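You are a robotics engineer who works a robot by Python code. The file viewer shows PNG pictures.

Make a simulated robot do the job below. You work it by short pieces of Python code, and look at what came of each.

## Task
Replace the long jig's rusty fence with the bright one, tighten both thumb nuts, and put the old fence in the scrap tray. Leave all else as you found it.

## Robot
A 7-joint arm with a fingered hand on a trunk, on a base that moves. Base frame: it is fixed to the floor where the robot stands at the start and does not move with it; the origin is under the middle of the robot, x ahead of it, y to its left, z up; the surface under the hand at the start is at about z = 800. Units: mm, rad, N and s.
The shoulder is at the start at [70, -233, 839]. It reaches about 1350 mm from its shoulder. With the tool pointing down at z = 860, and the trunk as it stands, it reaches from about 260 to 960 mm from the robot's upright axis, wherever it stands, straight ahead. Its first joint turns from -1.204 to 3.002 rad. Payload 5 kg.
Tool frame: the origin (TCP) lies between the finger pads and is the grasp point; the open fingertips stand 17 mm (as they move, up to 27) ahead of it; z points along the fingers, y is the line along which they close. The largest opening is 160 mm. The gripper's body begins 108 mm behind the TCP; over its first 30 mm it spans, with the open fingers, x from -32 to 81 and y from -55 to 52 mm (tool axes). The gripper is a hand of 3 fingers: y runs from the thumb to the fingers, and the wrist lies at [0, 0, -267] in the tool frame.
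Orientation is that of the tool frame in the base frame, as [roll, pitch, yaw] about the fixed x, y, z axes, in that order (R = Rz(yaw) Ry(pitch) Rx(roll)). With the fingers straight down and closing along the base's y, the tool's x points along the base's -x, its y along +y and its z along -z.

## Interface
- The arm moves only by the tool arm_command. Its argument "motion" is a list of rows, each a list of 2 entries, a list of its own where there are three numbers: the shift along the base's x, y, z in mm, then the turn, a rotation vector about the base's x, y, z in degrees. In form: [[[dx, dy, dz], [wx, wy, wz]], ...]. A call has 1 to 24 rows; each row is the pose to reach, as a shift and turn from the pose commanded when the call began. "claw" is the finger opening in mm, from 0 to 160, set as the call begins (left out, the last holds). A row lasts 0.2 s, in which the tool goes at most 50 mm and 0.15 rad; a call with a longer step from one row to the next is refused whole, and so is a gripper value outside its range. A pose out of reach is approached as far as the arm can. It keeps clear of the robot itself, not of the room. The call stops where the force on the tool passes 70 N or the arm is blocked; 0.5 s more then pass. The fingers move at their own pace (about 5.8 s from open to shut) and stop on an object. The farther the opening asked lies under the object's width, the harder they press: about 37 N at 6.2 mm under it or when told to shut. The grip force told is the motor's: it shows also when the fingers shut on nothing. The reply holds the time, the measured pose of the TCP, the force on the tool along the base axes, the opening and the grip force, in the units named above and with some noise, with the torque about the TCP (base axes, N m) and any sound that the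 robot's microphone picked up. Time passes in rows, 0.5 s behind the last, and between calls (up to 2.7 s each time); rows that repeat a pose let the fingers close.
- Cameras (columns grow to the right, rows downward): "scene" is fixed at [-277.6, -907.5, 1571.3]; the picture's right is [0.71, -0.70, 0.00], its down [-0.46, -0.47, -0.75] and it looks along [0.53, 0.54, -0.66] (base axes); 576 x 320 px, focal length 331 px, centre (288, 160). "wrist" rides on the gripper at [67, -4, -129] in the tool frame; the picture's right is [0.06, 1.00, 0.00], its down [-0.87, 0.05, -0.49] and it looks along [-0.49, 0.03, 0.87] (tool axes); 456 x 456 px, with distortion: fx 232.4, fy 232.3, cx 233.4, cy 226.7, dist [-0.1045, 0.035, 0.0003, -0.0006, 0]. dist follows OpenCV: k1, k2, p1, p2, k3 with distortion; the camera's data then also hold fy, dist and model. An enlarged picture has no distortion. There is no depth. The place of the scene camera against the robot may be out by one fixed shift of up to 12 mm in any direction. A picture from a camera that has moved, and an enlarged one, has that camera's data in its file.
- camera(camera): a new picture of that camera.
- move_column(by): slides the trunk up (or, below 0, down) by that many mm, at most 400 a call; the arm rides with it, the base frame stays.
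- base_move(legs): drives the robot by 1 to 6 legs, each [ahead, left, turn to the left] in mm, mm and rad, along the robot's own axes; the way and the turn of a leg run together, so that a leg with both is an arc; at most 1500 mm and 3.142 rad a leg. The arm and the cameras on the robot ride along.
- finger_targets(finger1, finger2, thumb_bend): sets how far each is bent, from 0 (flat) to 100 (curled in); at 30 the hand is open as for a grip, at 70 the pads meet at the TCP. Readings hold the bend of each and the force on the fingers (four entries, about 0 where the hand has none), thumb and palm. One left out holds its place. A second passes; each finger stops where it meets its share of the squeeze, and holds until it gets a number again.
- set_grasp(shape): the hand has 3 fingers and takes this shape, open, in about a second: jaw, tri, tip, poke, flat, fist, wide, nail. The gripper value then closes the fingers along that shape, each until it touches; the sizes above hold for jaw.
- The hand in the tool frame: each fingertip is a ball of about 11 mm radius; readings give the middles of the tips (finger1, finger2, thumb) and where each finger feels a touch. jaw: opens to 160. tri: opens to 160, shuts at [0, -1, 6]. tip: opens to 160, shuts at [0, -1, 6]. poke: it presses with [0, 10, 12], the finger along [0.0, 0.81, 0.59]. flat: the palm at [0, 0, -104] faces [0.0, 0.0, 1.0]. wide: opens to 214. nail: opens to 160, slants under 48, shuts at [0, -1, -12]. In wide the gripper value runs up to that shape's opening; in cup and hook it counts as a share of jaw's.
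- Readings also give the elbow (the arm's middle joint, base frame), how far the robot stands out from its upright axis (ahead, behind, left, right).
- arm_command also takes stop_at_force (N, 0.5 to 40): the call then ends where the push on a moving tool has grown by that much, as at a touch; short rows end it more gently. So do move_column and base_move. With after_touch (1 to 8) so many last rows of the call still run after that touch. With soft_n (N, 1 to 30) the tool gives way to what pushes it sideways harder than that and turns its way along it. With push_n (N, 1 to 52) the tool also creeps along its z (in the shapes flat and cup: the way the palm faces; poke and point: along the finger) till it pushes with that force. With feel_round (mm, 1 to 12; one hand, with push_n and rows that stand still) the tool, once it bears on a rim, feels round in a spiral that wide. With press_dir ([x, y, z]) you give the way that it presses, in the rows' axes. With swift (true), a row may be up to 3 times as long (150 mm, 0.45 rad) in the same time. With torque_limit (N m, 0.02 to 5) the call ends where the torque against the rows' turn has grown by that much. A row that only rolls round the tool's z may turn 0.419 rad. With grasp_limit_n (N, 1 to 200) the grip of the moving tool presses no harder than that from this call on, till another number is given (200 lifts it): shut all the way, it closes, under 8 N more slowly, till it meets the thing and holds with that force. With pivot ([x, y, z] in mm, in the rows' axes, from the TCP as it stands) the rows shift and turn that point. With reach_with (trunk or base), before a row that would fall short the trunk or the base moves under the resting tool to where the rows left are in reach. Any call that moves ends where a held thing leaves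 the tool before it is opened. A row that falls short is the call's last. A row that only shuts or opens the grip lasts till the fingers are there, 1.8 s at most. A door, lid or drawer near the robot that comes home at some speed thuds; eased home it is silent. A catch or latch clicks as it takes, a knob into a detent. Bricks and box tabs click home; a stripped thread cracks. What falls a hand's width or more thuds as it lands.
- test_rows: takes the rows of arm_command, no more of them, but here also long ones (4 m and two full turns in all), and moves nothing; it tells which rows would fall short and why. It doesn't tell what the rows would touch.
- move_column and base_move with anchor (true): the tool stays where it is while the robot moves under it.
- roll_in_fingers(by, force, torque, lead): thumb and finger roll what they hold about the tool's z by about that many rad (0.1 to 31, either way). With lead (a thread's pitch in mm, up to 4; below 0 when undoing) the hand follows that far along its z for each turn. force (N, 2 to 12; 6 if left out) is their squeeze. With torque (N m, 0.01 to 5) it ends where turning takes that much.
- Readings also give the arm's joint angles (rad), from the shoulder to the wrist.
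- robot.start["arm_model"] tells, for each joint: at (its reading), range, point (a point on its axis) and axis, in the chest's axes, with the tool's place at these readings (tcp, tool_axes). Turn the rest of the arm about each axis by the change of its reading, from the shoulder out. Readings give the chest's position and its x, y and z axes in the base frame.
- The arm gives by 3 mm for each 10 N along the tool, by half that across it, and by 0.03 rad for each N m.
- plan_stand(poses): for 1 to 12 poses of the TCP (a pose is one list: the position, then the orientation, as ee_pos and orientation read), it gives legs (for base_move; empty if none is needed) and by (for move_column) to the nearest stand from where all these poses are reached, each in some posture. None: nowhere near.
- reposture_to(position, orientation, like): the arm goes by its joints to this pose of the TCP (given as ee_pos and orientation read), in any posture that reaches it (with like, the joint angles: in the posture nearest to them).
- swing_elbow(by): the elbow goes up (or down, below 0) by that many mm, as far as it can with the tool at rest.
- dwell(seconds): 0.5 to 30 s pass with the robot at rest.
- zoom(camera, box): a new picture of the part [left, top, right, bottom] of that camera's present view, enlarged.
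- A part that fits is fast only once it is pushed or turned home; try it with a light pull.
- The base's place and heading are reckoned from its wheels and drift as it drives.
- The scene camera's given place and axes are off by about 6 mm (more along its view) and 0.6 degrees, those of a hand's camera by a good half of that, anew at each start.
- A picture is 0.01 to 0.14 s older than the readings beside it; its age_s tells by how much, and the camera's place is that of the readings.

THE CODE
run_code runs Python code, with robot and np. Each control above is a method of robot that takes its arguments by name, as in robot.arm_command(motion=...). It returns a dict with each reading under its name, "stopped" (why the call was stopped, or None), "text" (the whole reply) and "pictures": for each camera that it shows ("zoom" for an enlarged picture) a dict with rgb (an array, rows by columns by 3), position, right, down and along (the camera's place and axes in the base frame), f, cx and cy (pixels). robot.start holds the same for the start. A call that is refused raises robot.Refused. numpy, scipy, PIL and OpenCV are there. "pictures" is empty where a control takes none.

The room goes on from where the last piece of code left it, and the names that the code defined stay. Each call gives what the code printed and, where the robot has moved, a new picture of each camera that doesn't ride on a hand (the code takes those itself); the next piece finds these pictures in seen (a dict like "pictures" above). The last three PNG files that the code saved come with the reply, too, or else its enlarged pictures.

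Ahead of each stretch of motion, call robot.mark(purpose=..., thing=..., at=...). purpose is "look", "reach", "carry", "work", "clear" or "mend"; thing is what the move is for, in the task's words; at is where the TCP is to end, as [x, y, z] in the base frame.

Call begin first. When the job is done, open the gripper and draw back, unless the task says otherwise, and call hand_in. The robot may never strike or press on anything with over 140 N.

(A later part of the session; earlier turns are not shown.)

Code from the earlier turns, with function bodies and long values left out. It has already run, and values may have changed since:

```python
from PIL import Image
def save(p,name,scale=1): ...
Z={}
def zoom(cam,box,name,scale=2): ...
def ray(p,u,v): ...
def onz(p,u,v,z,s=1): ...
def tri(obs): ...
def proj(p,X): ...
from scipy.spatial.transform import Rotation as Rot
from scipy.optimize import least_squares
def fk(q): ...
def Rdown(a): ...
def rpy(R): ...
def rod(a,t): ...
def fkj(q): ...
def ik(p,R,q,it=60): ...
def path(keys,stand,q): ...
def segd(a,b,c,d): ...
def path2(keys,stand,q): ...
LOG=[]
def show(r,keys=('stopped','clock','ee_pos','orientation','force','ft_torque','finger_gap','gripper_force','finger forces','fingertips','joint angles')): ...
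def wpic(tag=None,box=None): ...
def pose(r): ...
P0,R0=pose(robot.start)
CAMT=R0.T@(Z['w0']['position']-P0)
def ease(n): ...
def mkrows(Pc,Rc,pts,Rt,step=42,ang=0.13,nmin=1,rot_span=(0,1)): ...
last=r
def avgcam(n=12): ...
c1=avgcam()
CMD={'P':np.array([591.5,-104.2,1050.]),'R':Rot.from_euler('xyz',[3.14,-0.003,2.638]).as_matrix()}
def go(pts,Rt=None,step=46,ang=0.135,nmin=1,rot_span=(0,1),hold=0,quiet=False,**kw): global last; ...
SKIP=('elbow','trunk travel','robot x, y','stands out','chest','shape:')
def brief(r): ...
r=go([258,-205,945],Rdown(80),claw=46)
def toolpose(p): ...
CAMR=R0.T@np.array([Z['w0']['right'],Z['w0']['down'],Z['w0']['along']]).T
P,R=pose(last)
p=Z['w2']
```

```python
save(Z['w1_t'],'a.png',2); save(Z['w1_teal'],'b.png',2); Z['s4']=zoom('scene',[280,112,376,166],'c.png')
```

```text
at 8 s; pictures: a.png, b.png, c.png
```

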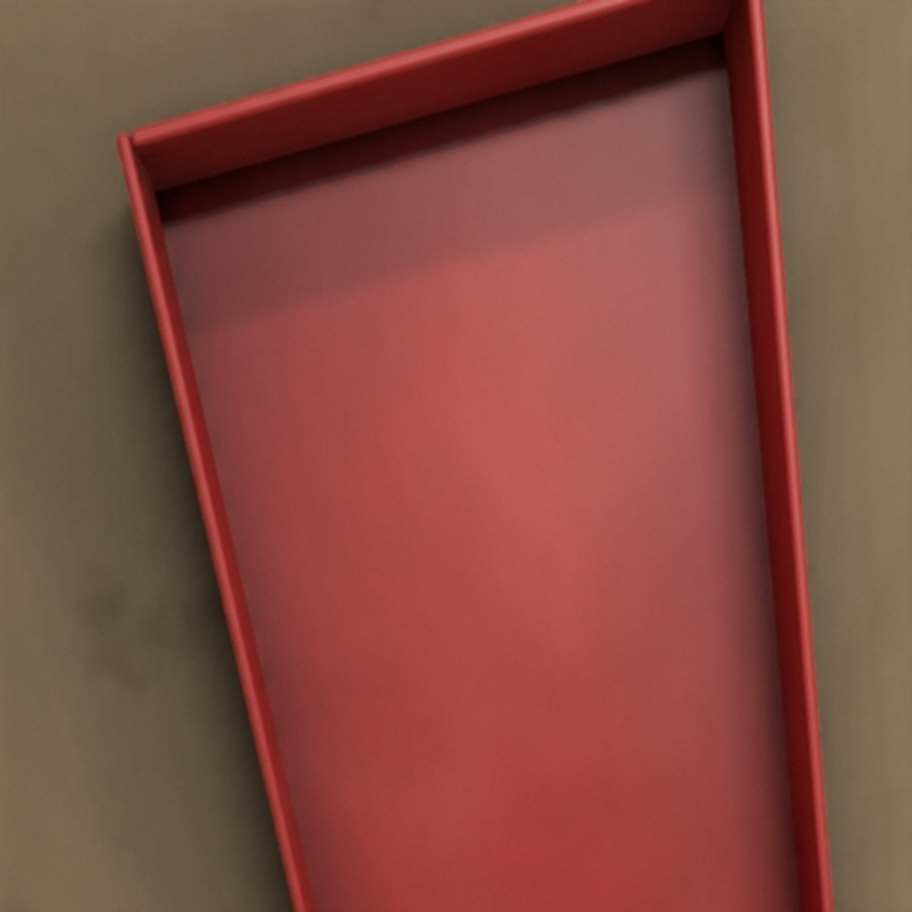

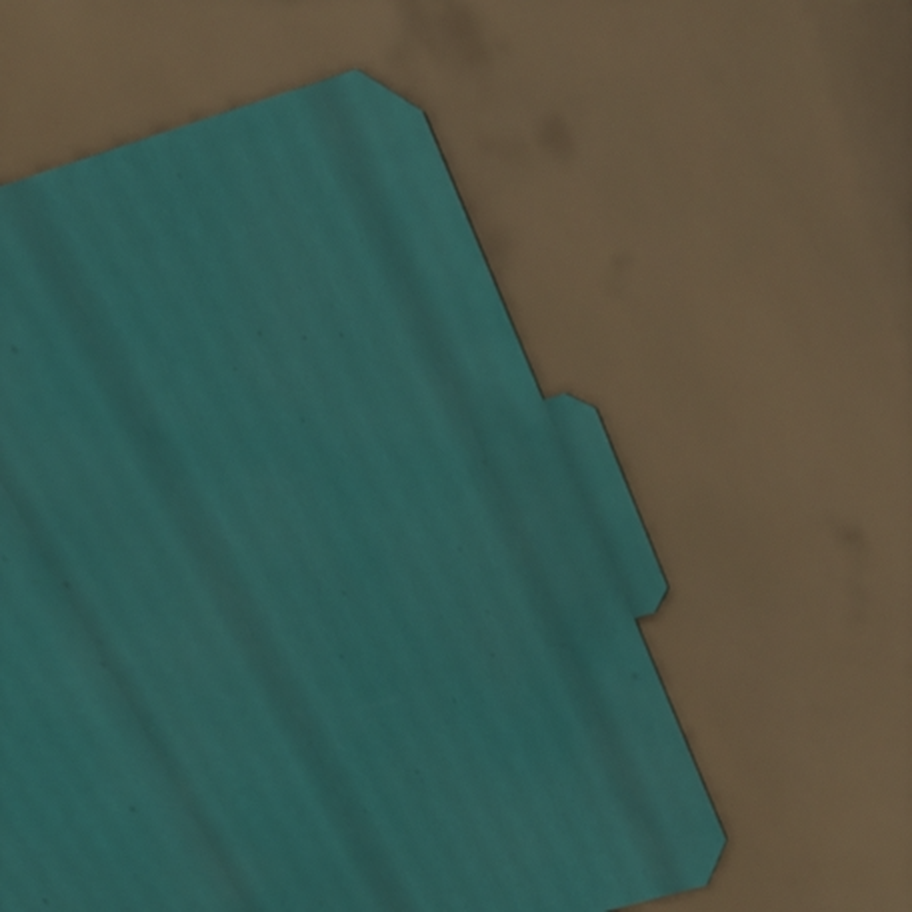

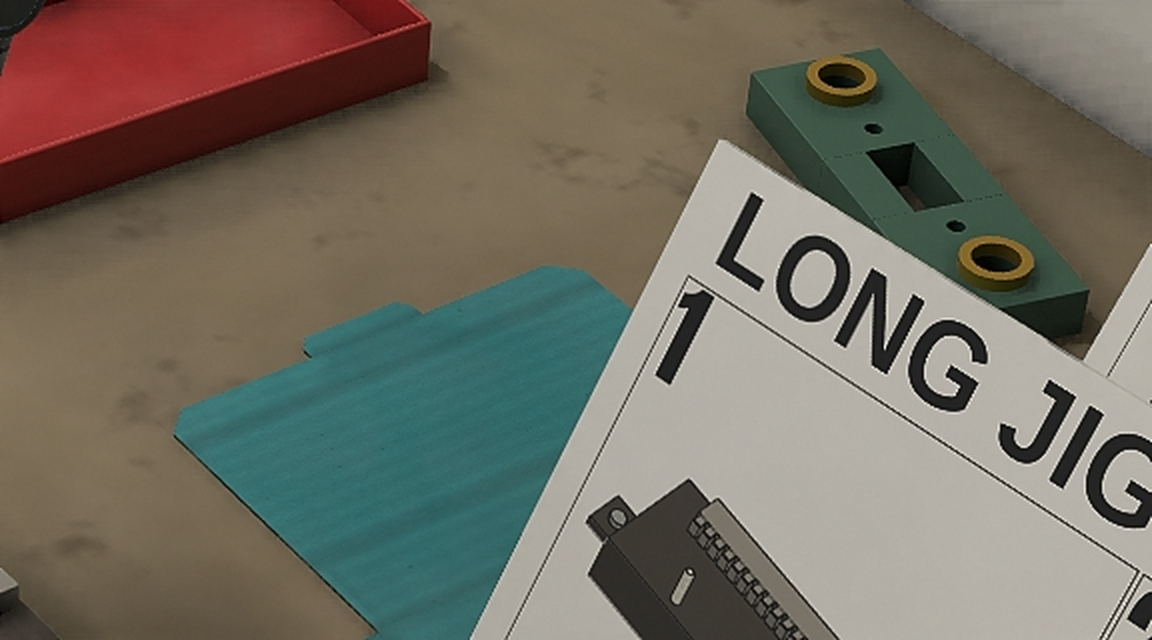

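```python
CAMT=np.array([66.6,-4.4,-129.4]); CAMR=Rot.from_matrix([[0.0625,-0.8689,-0.491],[0.998,0.0537,0.032],[-0.0015,-0.492,0.8706]]).as_matrix()
OBS=[] # (point, picture, view, u, v) in doubled pixels
def ob(pic,view,**pts):
    for k,uv in pts.items(): OBS.append((k,pic,view,uv[0],uv[1]))
ob('w2_a','v2',nutR=(632,726),jRb=(152,267),jRf=(710,295),bolt=(438,168),cRb=(163,447),cRf=(289,453),fRf=(718,471),fRt=(507,474),bRf=(708,569),tabf=(536,85),tabb=(349,74),ctR=(340,466))
ob('w2_b','v2',nutL=(587,690),jLb=(198,807),jLf=(613,822),cLb=(196,741),cLf=(295,744))
ob('jig1','s',nutR=(532,338),nutL=(357,160),jRb=(795,426),jRf=(599,515),bolt=(722,541),cRb=(753,372),cRf=(708,392),fRf=(556,459),fRt=(629,427),bRf=(539,424),tabf=(707,585),tabb=(776,555),ctR=(691,400),jLb=(460,100),jLf=(273,174),cLb=(482,111),cLf=(442,127),t1=(909,221),t2=(915,195),t3=(1110,417),t4=(885,537))
ob('w2_c','v2',t1=(243,820),t2=(206,862),t3=(118,124),t4=(652,131))
ob('w1_teal','v1',t1=(355,69),t2=(424,111),t5=(544,399),t6=(636,619),t7=(726,840))
ob('s4','s',t5=(311,357),t6=(424,313),t7=(545,265))
ob('w1_t','v1',tr1=(118,136)); ob('w1_f','v1',tr3=(329,172),h1=(221,618),h2=(672,376),n1=(135,709),n2=(812,349))
ob('f','v0',h1=(225,473),h2=(672,446),n1=(124,530),n2=(790,490))
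ob('s2','s',h1=(866,267),h2=(655,182),n1=(937,281),n2=(622,152),tr1=(288,563),tr3=(622,263),tr4=(140,410))
ob('w2_d','v2',tr4=(150,529))
# fingertip balls: (picture, view, tool point, u, v, sigma mm)
TIPS=[('w2_e','v2',[14.7,33.3,-11.8],752,369),('w2_e','v2',[-14.7,32.0,-12.6],704,577),('w2_e','v2',[-0.3,-34.6,-13.4],183,455),
      ('hand2','v1b',[15,90,6.5],442,267),('hand2','v1b',[-15,90,6.5],530,258),('hand2','v1b',[-0.5,-91.8,4.8],660,502),
      ('hand3b','v2',[14.7,33.3,-11.8],568,436),('hand3b','v2',[-0.3,-34.6,-13.4],756,324)]
VIEWPIC={'v2':'w2','v1b':'w1b'}
def isw(p): return p['rgb'].shape[0]==456
CAL={'w':np.zeros(6),'s':np.zeros(6)}
def corr(p,cal=None,dv=None):
    cal=CAL if cal is None else cal
    q={k:v for k,v in p.items()}; Rc=np.array([p['right'],p['down'],p['along']]).T
    if isw(p):
        Pt,Rt=toolpose(p)
        if dv is not None: Pt=Pt+dv[:3]; Rt=Rot.from_rotvec(dv[3:]/1000).as_matrix()@Rt
        q['position']=Pt+Rt@(CAMT+cal['w'][:3]); Rc=Rt@Rot.from_rotvec(cal['w'][3:]/1000).as_matrix()@CAMR
    else:
        q['position']=p['position']+cal['s'][:3]; Rc=Rot.from_rotvec(cal['s'][3:]/1000).as_matrix()@Rc
    q['right'],q['down'],q['along']=Rc.T; return q
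LEVEL=[['jRb','jRf','jLb','jLf'],['t1','t2','t3','t4','t5','t6','t7'],['h1','h2','n1','n2'],['nutR','nutL'],['cRb','cRf','cLb','cLf']]
def bundle(verbose=True):
    global PTS,DV
    names=sorted({o[0] for o in OBS}); views=sorted({o[2] for o in OBS if o[2]!='s'}|{t[1] for t in TIPS})
    X0=[tri([(corr(Z[o[1]]),o[3],o[4],2) for o in OBS if o[0]==n])[0] for n in names]
    x0=np.r_[CAL['w'],CAL['s'],np.zeros(6*len(views)),np.ravel(X0)]
    def unpack(x): return {'w':x[:6],'s':x[6:12]},{v:x[12+6*i:18+6*i] for i,v in enumerate(views)},dict(zip(names,x[12+6*len(views):].reshape(-1,3)))
    def f(x):
        cal,dv,X=unpack(x); res=[]; C={}
        def err(pic,view,Y,u,v):
            if pic not in C: C[pic]=corr(Z[pic],cal,dv.get(view))
            p=C[pic]; return (proj(p,Y)-np.array([u,v])/2)/p['f']*((Y-p['position'])@p['along'])
        for n,pic,view,u,v in OBS: res+=list(err(pic,view,X[n],u,v)/(0.5 if view=='s' else 0.25))
        for pic,view,t,u,v in TIPS:
            Pt,Rt=toolpose(Z[VIEWPIC[view]]); Y=Pt+dv[view][:3]+Rot.from_rotvec(dv[view][3:]/1000).as_matrix()@Rt@np.array(t)
            res+=list(err(pic,view,Y,u,v)/(0.6 if isw(Z[pic]) else 1.0))
        for g in LEVEL:
            z=np.array([X[n][2] for n in g if n in X]); res+=list((z-z.mean())/0.25)
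        res+=list(cal['w']/[3,3,3,5,5,5])+list(cal['s']/[15,15,15,15,15,15])
        for v in views: res+=list(dv[v]/([6,6,.7,1.5,1.5,8] if v=='v0' else [.6,.6,.6,1.2,1.2,1.2]))
        return np.array(res)
    s=least_squares(f,x0,loss='soft_l1',f_scale=2,max_nfev=25); cal,DV,PTS=unpack(s.x); CAL.update(cal)
    sd=np.sqrt(np.diag(np.linalg.inv(s.jac.T@s.jac)))
    print('cal',cal,'sd',sd[:6],'rms',np.sqrt(np.mean(s.fun**2)))
    lab=[(o[0],o[1]) for o in OBS]+[(t[0],t[2]) for t in TIPS]
    for i,l in enumerate(lab):
        if np.abs(s.fun[2*i:2*i+2]).max()>2: print('  big',l,s.fun[2*i:2*i+2])
    if verbose:
        print(DV)
        for i,n in enumerate(names): print(n,PTS[n],sd[12+6*len(views)+3*i:][:3])
bundle()
```

```text
cal {'w': array([-4.79, -2.65,  7.95, -1.8 , -1.03, -1.07]), 's': array([-10.44,  -1.92,   6.09,   1.32,  -3.96,   9.4 ])} sd [1.25 0.92 2.1  3.   3.51 3.7 ] rms 2.4395109193090607
  big ('n1', 's2') [ 2.03 -0.49]
  big ('n2', 's2') [-2.59 -0.34]
  big ('tr4', 's2') [ 13.43 -11.81]
  big ('w2_e', [14.7, 33.3, -11.8]) [ 5.51 -0.78]
  big ('w2_e', [-14.7, 32.0, -12.6]) [3.66 1.69]
  big ('w2_e', [-0.3, -34.6, -13.4]) [-2.91  0.4 ]
  big ('hand2', [-0.5, -91.8, 4.8]) [-0.53 -2.19]
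  big ('hand3b', [14.7, 33.3, -11.8]) [ 1.47 -4.68]
  big ('hand3b', [-0.3, -34.6, -13.4]) [ 1.3  -4.94]
{'v0': array([ 6.3 ,  2.32, -0.8 ,  0.58, -0.33, -0.97]), 'v1': array([ 1.86,  0.48, -0.6 ,  0.79, -1.59, -0.27]), 'v1b': array([ 0.37, -9.9 , -6.55, -0.06,  0.01, -0.22]), 'v2': array([  1.64, -10.19,  -4.3 ,  -1.4 ,  -1.22,   0.71])}
bRf [ 234.81 -246.39  823.78] [1.57 2.36 3.27]
bolt [ 263.14 -293.43  790.89] [1.55 2.36 3.41]
cLb [ 324.44 -115.06  817.19] [1.4  2.06 3.25]
cLf [ 309.31 -112.79  817.23] [1.41 2.1  3.25]
cRb [ 299.95 -267.08  817.18] [1.42 2.25 3.25]
cRf [ 284.61 -264.62  817.19] [1.45 2.28 3.25]
ctR [ 278.85 -262.5   816.1 ] [1.46 2.29 3.32]
fRf [ 232.39 -256.69  818.41] [1.59 2.38 3.29]
fRt [ 258.25 -259.19  816.23] [1.51 2.32 3.31]
h1 [737.41 -77.18 788.7 ] [2.83 1.67 3.68]
h2 [725.58  24.59 788.59] [2.79 1.96 3.69]
jLb [329.01 -97.23 809.4 ] [1.42 2.02 3.28]
jLf [261.67 -86.32 809.4 ] [1.5  2.23 3.27]
jRb [ 298.55 -286.23  809.34] [1.45 2.29 3.27]
jRf [ 231.45 -275.51  809.43] [1.61 2.4  3.27]
n1 [ 750.65 -102.08  788.5 ] [2.92 1.68 3.68]
n2 [732.7   51.79 788.4 ] [2.86 2.11 3.69]
nutL [ 262.25 -132.3   840.54] [1.46 2.3  3.19]
nutR [ 246.25 -232.02  840.56] [1.51 2.35 3.19]
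t1 [ 412.1  -219.35  784.01] [1.45 1.88 3.37]
t2 [ 423.1  -211.72  783.96] [1.46 1.84 3.37]
t3 [ 389.38 -329.92  783.99] [1.49 2.26 3.38]
t4 [ 303.49 -319.22  783.87] [1.49 2.35 3.38]
t5 [ 473.53 -222.25  783.91] [1.53 1.82 3.38]
t6 [ 517.83 -231.4   783.88] [1.66 1.83 3.38]
t7 [ 568.01 -242.1   783.89] [1.85 1.86 3.39]
tabb [ 273.2  -304.94  786.44] [1.54 2.36 3.43]
tabf [ 249.77 -300.99  787.36] [1.6  2.4  3.42]
tr1 [427.06 -88.7  808.26] [1.5  1.63 3.25]
tr3 [650.96 -28.42 805.47] [2.24 1.65 3.5 ]
tr4 [400.52 -58.53 874.23] [45.4  66.85 58.31]
at 8 s; pictures: none, as the robot has not moved
```

```python
CAL={'w':np.zeros(6),'s':np.zeros(6)}
zs={'t':800.5,'tr':825,'h':808,'n':808,'j':825,'nut':855}
for n in ['t1','t2','t3','t4','t5','t7','tr1','tr3','tr4','h1','h2','jRf','jLb','nutR','nutL']:
    z=zs['nut' if n.startswith('nut') else 'tr' if n.startswith('tr') else n[0]]
    print(n,[(o[1],onz(Z[o[1]],o[3],o[4],z,2)[:2],onz(corr(Z[o[1]]),o[3],o[4],z,2)[:2]) for o in OBS if o[0]==n])
for pic,view,t,u,v in TIPS:
    Pt,Rt=toolpose(Z[VIEWPIC[view]]); Y=Pt+Rt@np.array(t); p=Z[pic]
    print(pic,Y,(proj(p,Y)-np.array([u,v])/2)/p['f']*((Y-p['position'])@p['along']))
for k in ['w2_a','w2_b','w2_c','w2_d','w2_e']: print({a:b for a,b in Z[k].items() if a not in('rgb','r')})
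```

```text
t1 [('jig1', array([ 402.91, -248.09]), array([ 402.91, -248.09])), ('w2_c', array([ 404.86, -214.45]), array([ 404.86, -214.45])), ('w1_teal', array([ 408.39, -213.27]), array([ 408.39, -213.27]))]
t2 [('jig1', array([ 413.45, -240.33]), array([ 413.45, -240.33])), ('w2_c', array([ 415.59, -207.13]), array([ 415.59, -207.13])), ('w1_teal', array([ 419.27, -205.71]), array([ 419.27, -205.71]))]
t3 [('jig1', array([ 380.14, -353.61]), array([ 380.14, -353.61])), ('w2_c', array([ 382.2 , -323.55]), array([ 382.2 , -323.55]))]
t4 [('jig1', array([ 296.97, -343.21]), array([ 296.97, -343.21])), ('w2_c', array([ 297.65, -312.75]), array([ 297.65, -312.75]))]
t5 [('w1_teal', array([ 468.74, -215.87]), array([ 468.74, -215.87])), ('s4', array([ 461.72, -251.28]), array([ 461.72, -251.28]))]
t7 [('w1_teal', array([ 561.38, -235.3 ]), array([ 561.38, -235.3 ])), ('s4', array([ 552.21, -271.64]), array([ 552.21, -271.64]))]
tr1 [('w1_t', array([423.59, -84.81]), array([423.59, -84.81])), ('s2', array([ 417.21, -122.72]), array([ 417.21, -122.72]))]
tr3 [('w1_f', array([641.55, -26.5 ]), array([641.55, -26.5 ])), ('s2', array([629.71, -70.58]), array([629.71, -70.58]))]
tr4 [('s2', array([442.09, -20.74]), array([442.09, -20.74])), ('w2_d', array([444.31,  17.47]), array([444.31,  17.47]))]
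h1 [('w1_f', array([725.73, -73.82]), array([725.73, -73.82])), ('f', array([725.26, -74.77]), array([725.26, -74.77])), ('s2', array([ 712.65, -116.76]), array([ 712.65, -116.76]))]
h2 [('w1_f', array([714.21,  24.84]), array([714.21,  24.84])), ('f', array([713.69,  24.43]), array([713.69,  24.43])), ('s2', array([701.93, -19.74]), array([701.93, -19.74]))]
jRf [('w2_a', array([ 226.72, -269.65]), array([ 226.72, -269.65])), ('jig1', array([ 228.54, -299.43]), array([ 228.54, -299.43]))]
jLb [('w2_b', array([323.33, -94.03]), array([323.33, -94.03])), ('jig1', array([ 323.79, -128.33]), array([ 323.79, -128.33]))]
nutR [('w2_a', array([ 241.47, -226.71]), array([ 241.47, -226.71])), ('jig1', array([ 242.92, -257.22]), array([ 242.92, -257.22]))]
nutL [('w2_b', array([ 257.52, -128.19]), array([ 257.52, -128.19])), ('jig1', array([ 259.09, -160.55]), array([ 259.09, -160.55]))]
w2_e [ 221.97 -210.03  956.88] [-1.97  0.57]
w2_e [ 228.49 -181.34  957.81] [-2.63  0.33]
w2_e [ 291.45 -207.37  958.63] [-2.2   0.57]
hand2 [ 621.03  -19.04 1042.71] [-24.84 -17.87]
hand2 [ 647.26  -33.6  1042.61] [-25.43 -18.12]
hand2 [ 546.31 -185.51 1044.41] [-22.15 -18.27]
hand3b [ 221.97 -210.03  956.88] [-20.79 -14.63]
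hand3b [ 291.45 -207.37  958.63] [-20.92 -15.57]
{'position': array([ 249.6, -268.3, 1074.3]), 'right': array([-0.99,  0.12,  0.  ]), 'down': array([0.1 , 0.86, 0.5 ]), 'along': array([ 0.06,  0.49, -0.87]), 'f': 889.3, 'cx': 261.5, 'cy': 674.3, 'age_s': 0.038}
{'position': array([ 249.6, -268.3, 1074.3]), 'right': array([-0.99,  0.12,  0.  ]), 'down': array([0.1 , 0.86, 0.5 ]), 'along': array([ 0.06,  0.49, -0.87]), 'f': 947.9, 'cx': 262.8, 'cy': 297.8, 'age_s': 0.038}
{'position': array([ 249.6, -268.3, 1074.3]), 'right': array([-0.99,  0.12,  0.  ]), 'down': array([0.1 , 0.86, 0.5 ]), 'along': array([ 0.06,  0.49, -0.87]), 'f': 682.7, 'cx': 491.2, 'cy': 593.9, 'age_s': 0.038}
{'position': array([ 249.6, -268.3, 1074.3]), 'right': array([-0.99,  0.12,  0.  ]), 'down': array([0.1 , 0.86, 0.5 ]), 'along': array([ 0.06,  0.49, -0.87]), 'f': 410.6, 'cx': 253.5, 'cy': 105.6, 'age_s': 0.038}
{'position': array([ 249.6, -268.3, 1074.3]), 'right': array([-0.99,  0.12,  0.  ]), 'down': array([0.1 , 0.86, 0.5 ]), 'along': array([ 0.06,  0.49, -0.87]), 'f': 543.7, 'cx': 223.6, 'cy': 232.2, 'age_s': 0.038}
at 8 s; pictures: none, as the robot has not moved
```

```python
ZFIX={}
def bundle(verbose=True):
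    global PTS,DV
    names=sorted({o[0] for o in OBS}); views=sorted({o[2] for o in OBS if o[2]!='s'}|{t[1] for t in TIPS})
    X0=[tri([(corr(Z[o[1]]),o[3],o[4],2) for o in OBS if o[0]==n])[0] for n in names]
    X0=[x if 780<x[2]<870 else onz(corr(Z[[o for o in OBS if o[0]==n][0][1]]),*[o for o in OBS if o[0]==n][0][3:5],820,2) for x,n in zip(X0,names)]
    x0=np.r_[CAL['w'],CAL['s'],np.zeros(6*len(views)),np.ravel(X0)]
    def unpack(x): return {'w':x[:6],'s':x[6:12]},{v:x[12+6*i:18+6*i] for i,v in enumerate(views)},dict(zip(names,x[12+6*len(views):].reshape(-1,3)))
    def f(x):
        cal,dv,X=unpack(x); res=[]; C={}
        def err(pic,view,Y,u,v):
            if pic not in C: C[pic]=corr(Z[pic],cal,dv.get(view) if isw(Z[pic]) else None)
            p=C[pic]; return (proj(p,Y)-np.array([u,v])/2)/p['f']*((Y-p['position'])@p['along'])
        for n,pic,view,u,v in OBS: res+=list(err(pic,view,X[n],u,v)/(0.5 if view=='s' else 0.25))
        for pic,view,t,u,v in TIPS:
            Pt,Rt=toolpose(Z[VIEWPIC[view]]); Y=Pt+dv[view][:3]+Rot.from_rotvec(dv[view][3:]/1000).as_matrix()@Rt@np.array(t)
            res+=list(err(pic,view,Y,u,v)/(0.5 if isw(Z[pic]) else 1.0))
        for g in LEVEL:
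            z=np.array([X[n][2] for n in g if n in X]); res+=list((z-z.mean())/0.25)
        for n,(z,sg) in ZFIX.items(): res.append((X[n][2]-z)/sg)
        res+=list(cal['w']/[3,3,3,5,5,5])+list(cal['s']/[20,20,20,15,15,20])
        for v in views: res+=list(dv[v]/([6,6,.7,1.5,1.5,8] if v=='v0' else [.8,.8,.8,1.5,1.5,1.5]))
        return np.array(res)
    s=least_squares(f,x0,method='lm'); cal,DV,PTS=unpack(s.x); CAL.update(cal)
    sd=np.sqrt(np.diag(np.linalg.inv(s.jac.T@s.jac)))
    print('cal',cal,'sd',sd[:6],'rms',np.sqrt(np.mean(s.fun**2)))
    lab=[(o[0],o[1]) for o in OBS]+[(t[0],t[2]) for t in TIPS]
    for i,l in enumerate(lab):
        if np.abs(s.fun[2*i:2*i+2]).max()>2: print('  big',l,s.fun[2*i:2*i+2])
    print(DV)
    for i,n in enumerate(names):
        if verbose is True or n in verbose: print(n,PTS[n],sd[12+6*len(views)+3*i:][:3])
bundle()
```

```text
cal {'w': array([-0.47, -2.38, -0.51, -1.12,  0.55, -0.18]), 's': array([-6.3 , 15.15,  5.94,  1.35, -8.19,  9.46])} sd [0.58 0.53 0.68 2.5  2.41 2.66] rms 0.3650845006088434
{'v0': array([-0.33,  1.02, -0.52,  0.28, -0.1 , -1.72]), 'v1': array([-0.34,  0.31,  0.51,  0.45,  0.31, -0.56]), 'v1b': array([ 0.18, -0.15,  0.08,  0.24, -0.14, -0.39]), 'v2': array([ 0.18, -0.2 ,  0.08,  0.33, -0.37,  0.75])}
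bRf [ 232.56 -241.19  839.55] [0.91 0.87 1.41]
bolt [ 260.43 -287.6   807.6 ] [0.9  0.85 1.5 ]
cLb [ 321.06 -111.73  833.18] [0.8  1.05 1.37]
cLf [ 306.15 -109.49  833.22] [0.8  1.08 1.37]
cRb [ 296.77 -261.63  833.22] [0.81 0.78 1.36]
cRf [ 281.65 -259.2   833.21] [0.83 0.8  1.36]
ctR [ 275.96 -257.13  832.25] [0.84 0.81 1.47]
fRf [ 230.17 -251.36  834.33] [0.93 0.87 1.42]
fRt [ 255.67 -253.84  832.27] [0.87 0.83 1.45]
h1 [725.09 -75.36 807.88] [1.44 1.12 1.84]
h2 [713.68  23.74 807.81] [1.46 1.44 1.85]
jLb [325.57 -94.2  825.55] [0.82 1.09 1.37]
jLf [259.2  -83.43 825.55] [0.88 1.22 1.37]
jRb [ 295.36 -280.51  825.54] [0.83 0.79 1.36]
jRf [ 229.22 -269.92  825.6 ] [0.95 0.88 1.35]
n1 [737.94 -99.62 807.68] [1.49 1.09 1.84]
n2 [720.67  50.18 807.63] [1.52 1.57 1.85]
nutL [ 259.77 -128.43  855.78] [0.83 1.08 1.35]
nutR [ 243.86 -226.94  855.82] [0.87 0.85 1.34]
t1 [ 407.16 -214.66  801.09] [0.7  0.72 1.43]
t2 [ 417.97 -207.17  801.04] [0.7  0.71 1.42]
t3 [ 384.55 -323.54  801.2 ] [0.82 0.78 1.44]
t4 [ 300.08 -312.98  801.02] [0.85 0.84 1.43]
t5 [ 467.54 -217.33  801.08] [0.72 0.73 1.44]
t6 [ 511.03 -226.3   801.07] [0.76 0.74 1.44]
t7 [ 560.24 -236.75  801.12] [0.84 0.78 1.45]
tabb [ 270.32 -298.93  803.32] [0.9  0.85 1.51]
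tabf [ 247.27 -295.04  804.12] [0.94 0.88 1.49]
tr1 [422.03 -86.2  824.63] [0.74 0.8  1.34]
tr3 [641.25 -27.61 823.62] [1.11 1.08 1.68]
tr4 [449.46  21.92 821.6 ] [4.49 6.06 5.16]
at 8 s; pictures: none, as the robot has not moved
```

```python
def C(k,v=None): return corr(Z[k],dv=DV.get(v))
Pt,Rt=toolpose(Z['w2'])
def T(obs): X,e=tri([(C(k),u,v,2) for k,u,v in obs]); return Rt.T@(X-Pt),np.round(e,1)
print('thumb dip',T([('hand3b',852,297),('w2_d',130,146)]))
print('f1 dip',T([('hand3b',505,455),('w2',703,401)]))
def crop(k,box,s):
    im=Image.fromarray(Z[k]['rgb']).crop(box); return im.resize((im.width*s,im.height*s),Image.LANCZOS)
def gam(im,g=0.6): return Image.fromarray((255*(np.asarray(im)/255.)**g).astype(np.uint8))
gam(crop('hand3b',(220,120,450,260),5)).save('a.png')
gam(Image.fromarray(wpic('w2_nail',[150,185,226,261])['rgb']).resize((912,912),Image.LANCZOS)).save('b.png')
gam(crop('jig1',(220,140,340,250),8)).save('c.png')
u=PTS['nutL']-PTS['nutR']; u[2]=0; print(np.linalg.norm(u),np.degrees(np.arctan2(u[1],u[0])))
print('nut dia',np.linalg.norm(onz(C('w2_a'),520,724,855.5,2)-onz(C('w2_a'),747,724,855.5,2)),'hole',np.linalg.norm(onz(C('w2_a'),605,726,855.5,2)-onz(C('w2_a'),659,726,855.5,2)))
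```

```text
thumb dip (array([ 11.66, -58.78, -19.68]), array([0.1, 0.1]))
f1 dip (array([ 25.05,  56.71, -21.89]), array([0.6, 0.6]))
99.78528112407643 80.8303819628074
nut dia 26.847259578641058 hole 6.389975043985228
at 8 s; pictures: a.png, b.png, c.png
```

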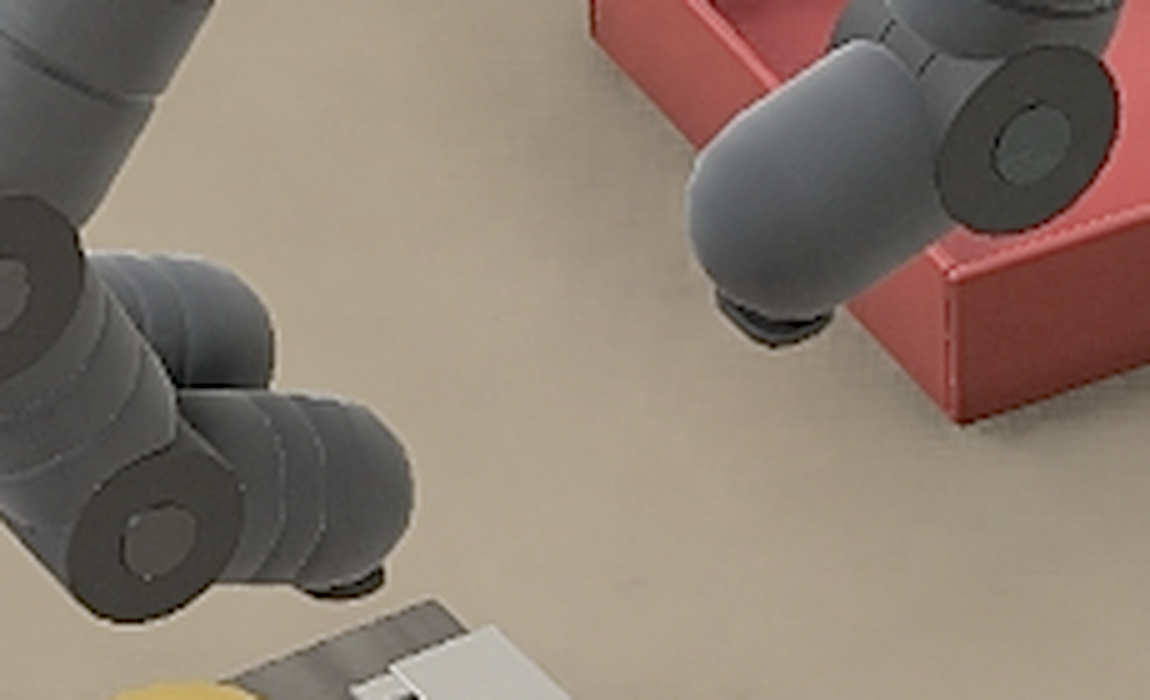

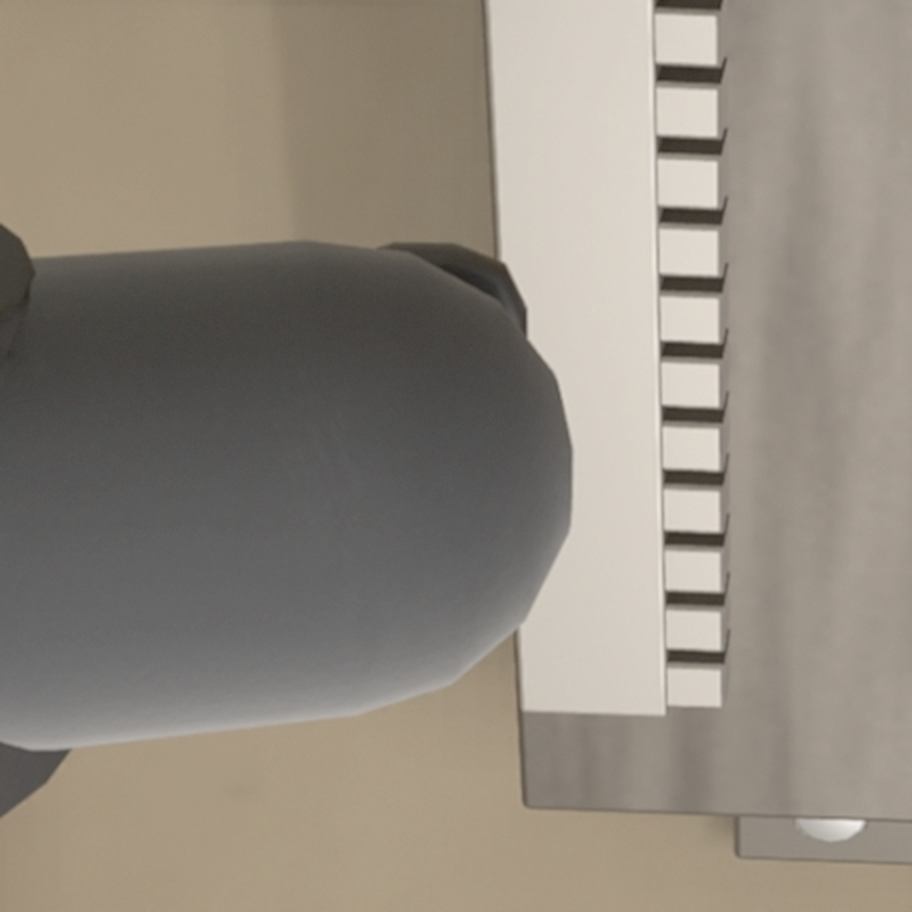

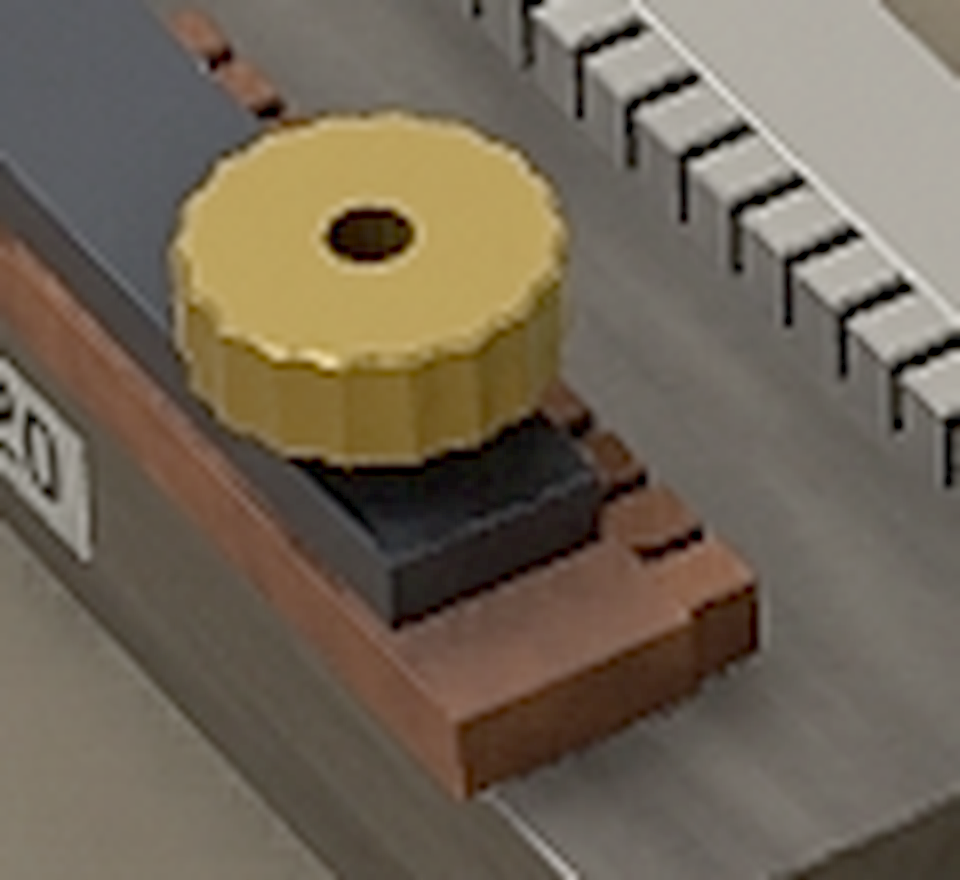

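```python
AJ=80.85
def sync(Rkeep=False):
    p=wpic(); P,R=toolpose(p); P2,R2=pose(last)
    CMD['P']=P.copy() if np.linalg.norm(P-P2)>1.5 else (P+P2)/2
    if not Rkeep: CMD['R']=Rot.from_matrix([R,R2]).mean().as_matrix()
    return P,P2
print(sync())
NR=PTS['nutR'].copy(); NL=PTS['nutL'].copy()
robot.mark(purpose='reach',thing='right thumb nut',at=[243.9,-226.9,840.5])
r=go([[NR[0],NR[1],880],[NR[0],NR[1],840.6]],Rdown(AJ),step=22,claw=40,rot_span=(0,0.6))
save(wpic('w3',[140,130,330,320]),'a.png',2); wpic('w3f'); save(wpic('w3_a',[140,10,330,200]),'c.png',2)
Z['s5']=zoom('scene',[218,125,314,179],'b.png')
print(toolpose(Z['w3'])[0])
```

```text
(array([ 257.38, -201.45,  945.18]), array([ 256.6, -201.6,  943.7]))
clock: 9.8; ee_pos: [241.9, -228.6, 843.1]; orientation: [-3.139, -0.004, -1.732]; force: [-0.3, -0.7, 0.0]; ft_torque: [-0.01, 0.04, 0.0]; finger_gap: 38.9; gripper_force: 0.0; bend: [64.0, 64.0, 50.0]; finger forces: [0.0, 0.0, 0.0, 0.0, 0.1, 0.0]; fingertips: [[14.5, 31.1, -11.1], [-14.9, 31.1, -11.1], [0.1, -31.7, -13.4]]; joint angles: [2.772, 0.714, -2.222, 2.236, -1.25, 0.796, -0.559]; joints allow a turn about the tool's z of: [3.491, -2.443]
[ 242.82 -228.79  841.84]
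at 10 s; pictures: scene, a.png, c.png, b.png
```

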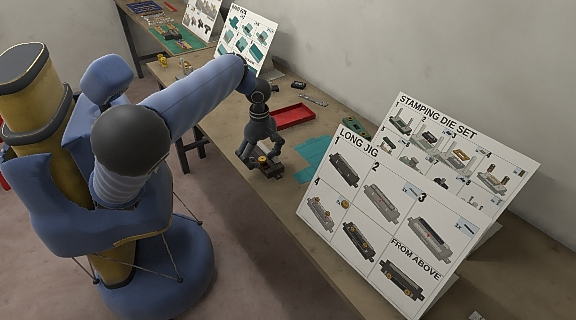

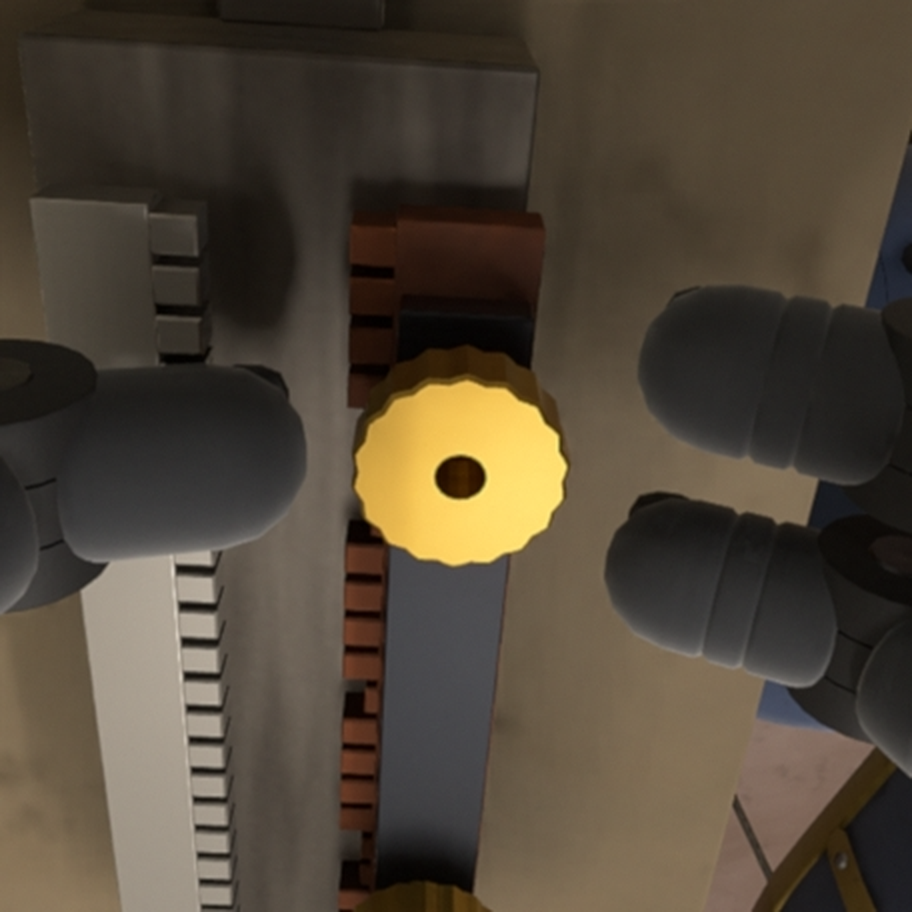

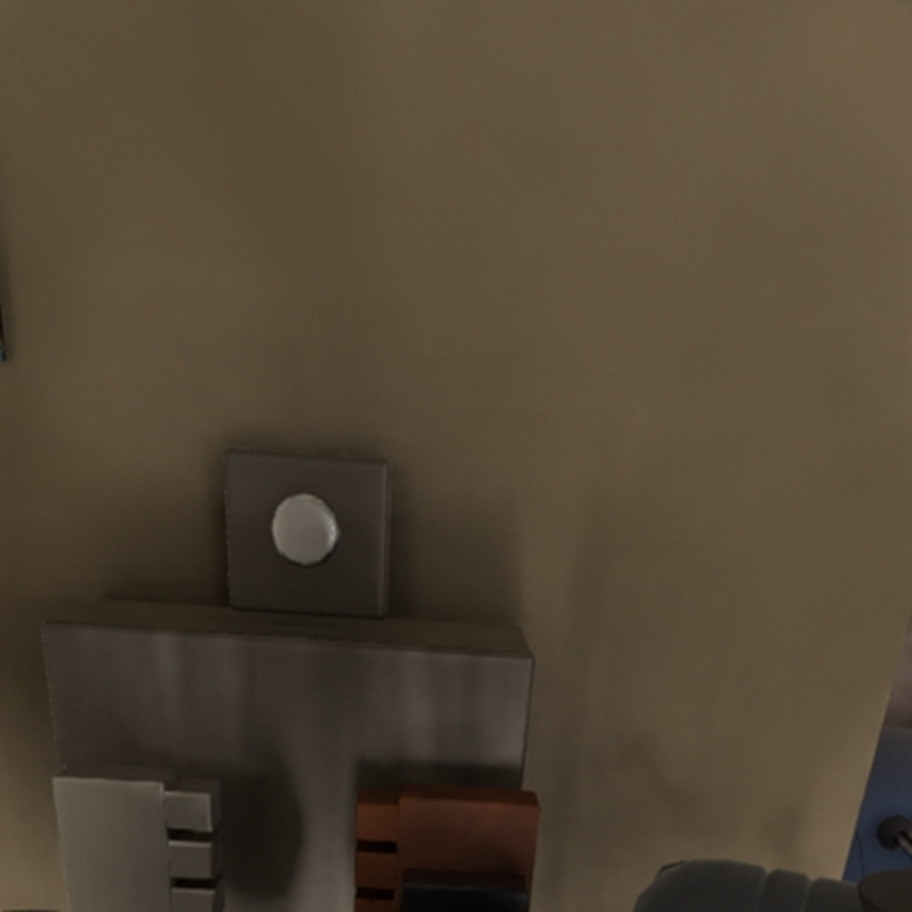

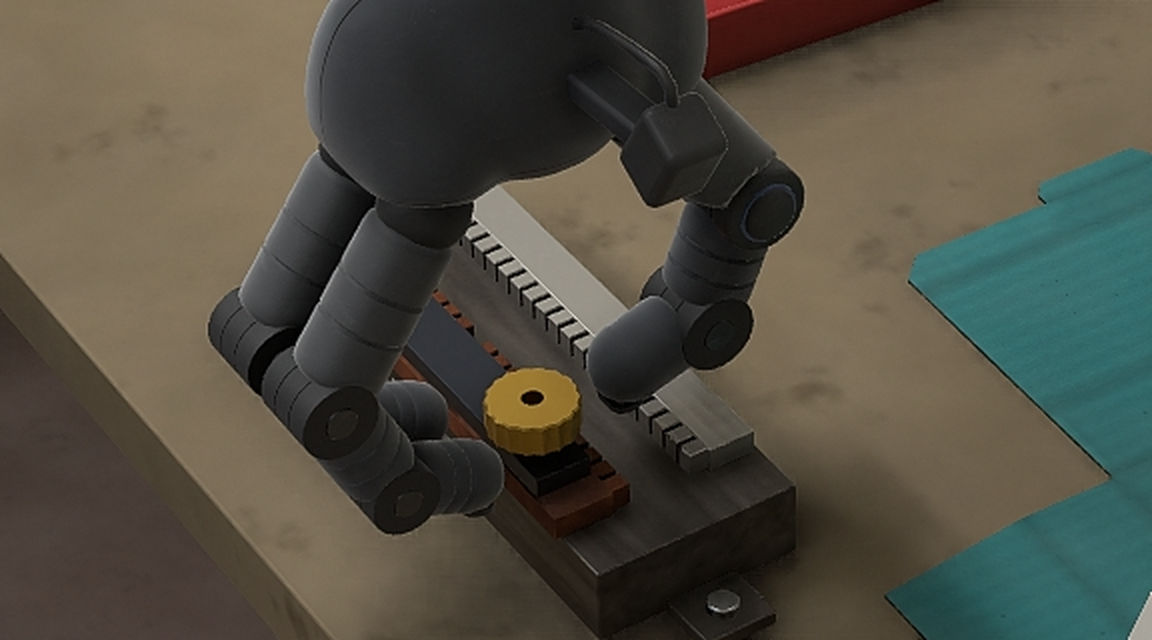

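```python
ob('w3','v3',nutR=(460,477),jRb=(20,38),jRf=(539,72),cRb=(32,198),cRf=(148,205),fRf=(545,228),fRt=(351,225),bRf=(533,315),ctR=(197,216))
ob('w3_a','v3',bolt=(305,530),tabf=(390,462),tabb=(226,450))
VIEWPIC['v3']='w3'
TIPS+=[('w3','v3',[14.5,31.1,-11.1],726,368),('w3','v3',[-14.9,31.1,-11.1],683,573),('w3','v3',[0.1,-31.7,-13.4],212,457),('s5','v3',[14.5,31.1,-11.1],468,476),('s5','v3',[0.1,-31.7,-13.4],628,360)]
bundle(['nutR','nutL','jRf','bRf','fRf','t1'])
def tp(k,v):
    Pt,Rt=toolpose(Z[k]); return Pt+DV[v][:3],Rot.from_rotvec(DV[v][3:]/1000).as_matrix()@Rt
Pt,Rt=tp('w3','v3'); print(Pt,Rt.T@(PTS['nutR']-Pt),np.degrees(Rot.from_matrix(Rt@Rdown(AJ).T).as_rotvec()))
```

```text
cal {'w': array([-0.06, -2.36, -0.93, -1.61,  0.13, -0.66]), 's': array([-7.58, 13.19,  6.65,  1.61, -8.31,  9.89])} sd [0.48 0.46 0.53 2.37 2.34 2.38] rms 0.3905296823923365
{'v0': array([ 0.36,  1.43, -0.51,  0.28, -0.11, -1.76]), 'v1': array([-0.2 ,  0.24,  0.38,  0.41,  0.21, -0.5 ]), 'v1b': array([ 0.19, -0.14,  0.13,  0.28, -0.17, -0.35]), 'v2': array([ 0.03, -0.21, -0.35,  0.36, -0.26,  0.59]), 'v3': array([-0.01,  0.06,  0.49, -0.05, -0.09,  0.19])}
bRf [ 232.19 -241.46  838.75] [0.62 0.67 1.09]
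fRf [ 229.72 -251.62  833.72] [0.63 0.66 1.1 ]
jRf [ 228.8  -270.06  825.12] [0.65 0.65 1.03]
nutL [ 259.41 -128.23  855.08] [0.62 0.89 1.04]
nutR [ 243.48 -227.16  855.09] [0.6  0.67 1.01]
t1 [ 407.04 -214.77  800.52] [0.61 0.61 1.11]
[ 242.81 -228.73  842.34] [ -1.59  -0.45 -12.76] [-0.32 -0.13 -0.17]
at 10 s; pictures: none, as the robot has not moved
```

```python
CMD['P']=Pt.copy(); CMD['R']=Rt.copy(); NR=PTS['nutR'].copy(); NL=PTS['nutL'].copy()
r=go([NR[0],NR[1],839.6],Rdown(AJ),claw=33)
print(toolpose(wpic())[0])
robot.mark(purpose='work',thing='right thumb nut',at=[243.5,-227.2,841])
r=robot.roll_in_fingers(by=-6.28,force=8,torque=0.8,lead=-1.0); last=r; brief(r)
save(wpic('w4',[140,130,330,320]),'a.png',2)
Z['s6']=zoom('scene',[218,125,314,179],'b.png')
```

```text
clock: 10.5; ee_pos: [243.2, -227.2, 838.1]; orientation: [3.133, 0.004, -1.725]; force: [-0.2, -0.2, -0.1]; ft_torque: [0.02, 0.04, -0.03]; finger_gap: 32.2; gripper_force: 0.0; bend: [68.0, 68.0, 53.0]; finger forces: [0.0, 0.0, 0.0, 0.0, 0.0, 0.1]; fingertips: [[15.4, 25.4, -11.4], [-15.5, 26.3, -11.1], [0.2, -26.4, -13.8]]; joint angles: [2.763, 0.712, -2.222, 2.234, -1.246, 0.799, -0.565]; joints allow a turn about the tool's z of: [3.491, -2.443]
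[ 244.49 -227.85  838.55]
clock: 40.8; ee_pos: [243.5, -227.2, 841.5]; orientation: [-3.138, 0.003, -1.472]; force: [0.5, 0.4, -0.9]; mean force: [-0.52, -0.1, -0.24]; ft_torque: [0.03, 0.02, -0.01]; finger_gap: 24.1; gripper_force: 0.1; bend: [69.0, 69.0, 54.0]; finger forces: [0.0, 0.1, 0.0, 0.1, 0.0, 0.1]; fingertips: [[15.1, 22.7, -11.0], [-15.3, 22.5, -11.2], [0.3, -24.7, -13.7]]; joint angles: [2.585, 0.791, -1.963, 2.225, -1.457, 0.757, -0.836]; fingers rolled: -6.283; strokes: 4
at 41 s; pictures: scene, a.png, b.png
```

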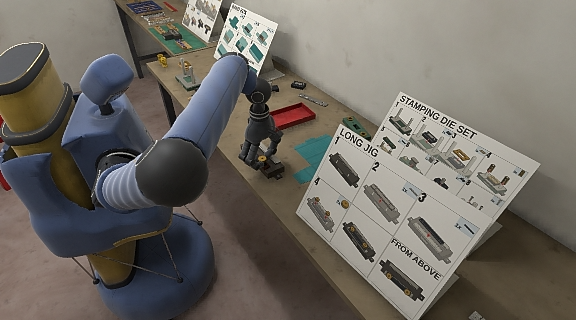

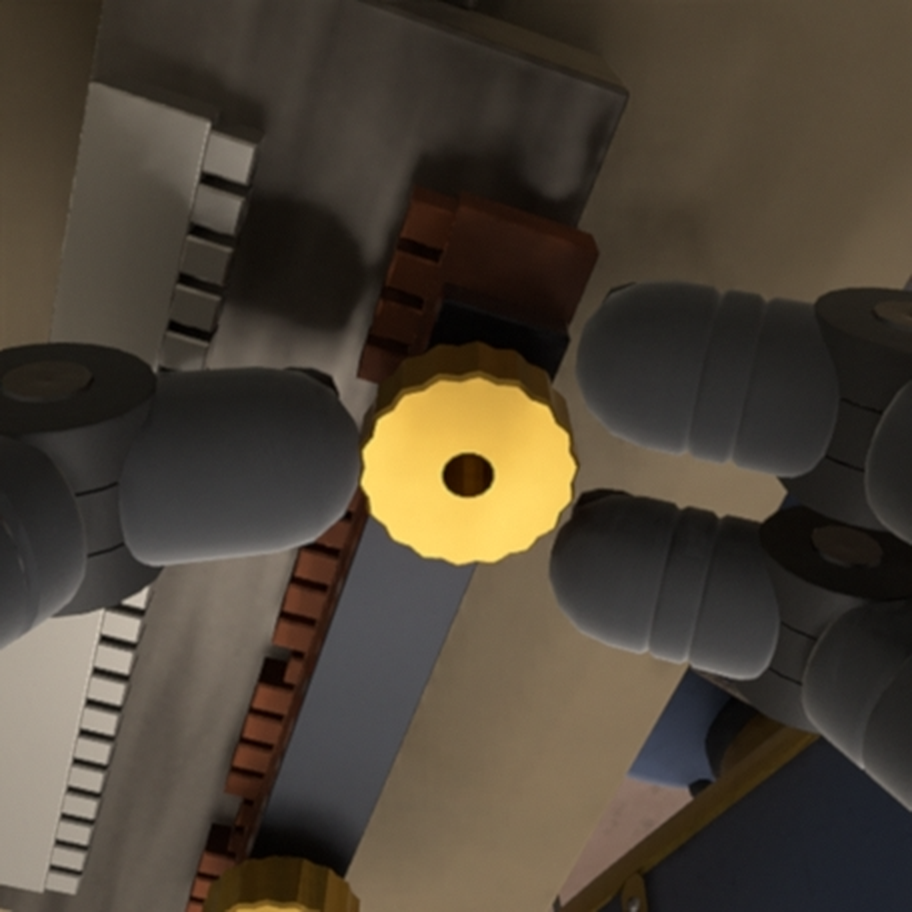

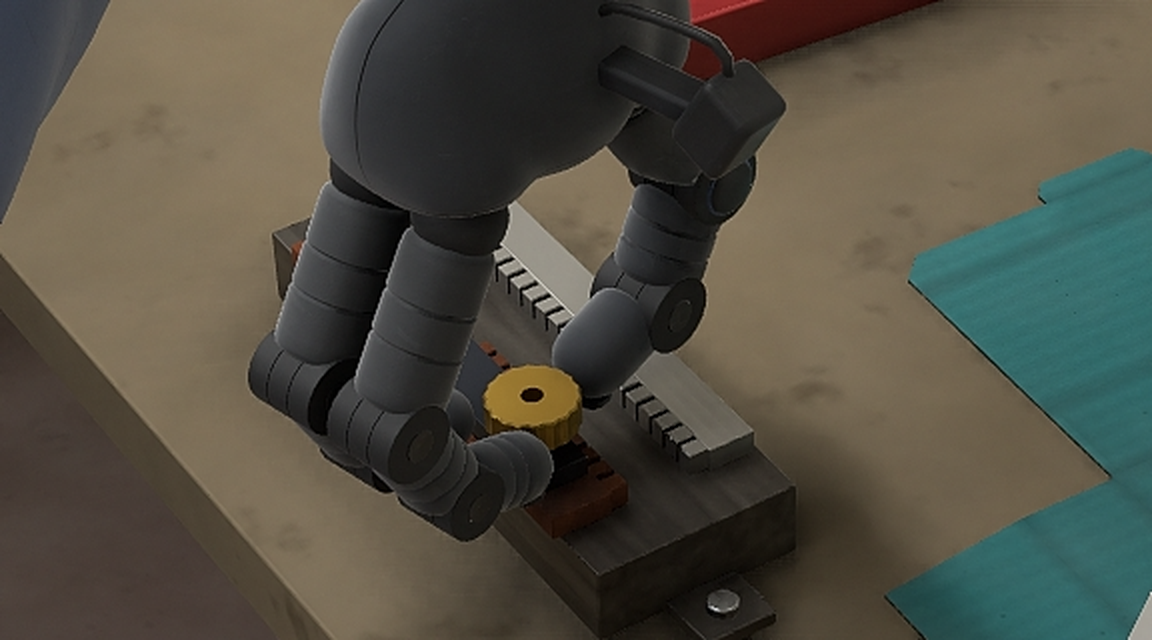

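```python
import time; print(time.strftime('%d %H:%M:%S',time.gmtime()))
def darkblob(p,uv,rad):
    g=p['rgb'].astype(float)[:,:,0]; yy,xx=np.mgrid[:g.shape[0],:g.shape[1]]; u,v=uv
    for _ in range(4):
        m=(xx+.5-u)**2+(yy+.5-v)**2<rad**2; hi=np.percentile(g[m],80); lo=np.percentile(g[m],3)
        w=np.clip((hi-g)/(hi-lo)*2.5-0.6,0,1)*m; u,v=(w*(xx+.5)).sum()/w.sum(),(w*(yy+.5)).sum()/w.sum()
    return np.array([u,v])
def zon(p,uv,xy):
    o,d=ray(p,*uv); t=((np.array(xy)-o[:2])@d[:2])/(d[:2]@d[:2]); X=o+t*d; return X[2],np.cross(d[:2]/np.linalg.norm(d[:2]),X[:2]-xy)
def nutz(k,N,z0=856):
    p=C(k); uv=darkblob(p,proj(p,[N[0],N[1],z0]),10); return np.round(zon(p,uv,N[:2]),2)
print(nutz('s5',NR),nutz('s6',NR),toolpose(Z['w4'])[0])
r=robot.roll_in_fingers(by=-18.85,force=8,lead=-1.0); last=r; brief(r)
save(wpic('w5',[140,130,330,320]),'a.png',2)
Z['s7']=zoom('scene',[218,125,314,179],'b.png'); print(nutz('s7',NR,859),toolpose(Z['w5'])[0])
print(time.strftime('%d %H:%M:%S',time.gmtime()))
```

```text
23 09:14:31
[855.11   0.14] [856.16   0.14] [ 243.73 -227.62  842.47]
clock: 104.2; ee_pos: [242.0, -227.0, 844.4]; orientation: [-3.131, -0.006, 0.277]; force: [0.4, 0.3, -0.4]; mean force: [-0.41, -0.51, -0.34]; ft_torque: [0.0, -0.02, 0.01]; finger_gap: 24.6; gripper_force: 0.2; bend: [70.0, 69.0, 54.0]; finger forces: [0.0, 0.0, 0.0, 0.0, 0.3, 0.0]; fingertips: [[15.1, 22.1, -12.9], [-14.6, 22.3, -12.0], [0.3, -24.7, -13.7]]; joint angles: [2.58, 0.796, -1.955, 2.224, -1.459, 0.761, -2.588]; fingers rolled: -17.453; strokes: 7
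[858.96   0.15] [ 243.38 -226.62  844.7 ]
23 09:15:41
at 104 s; pictures: scene, a.png, b.png
```

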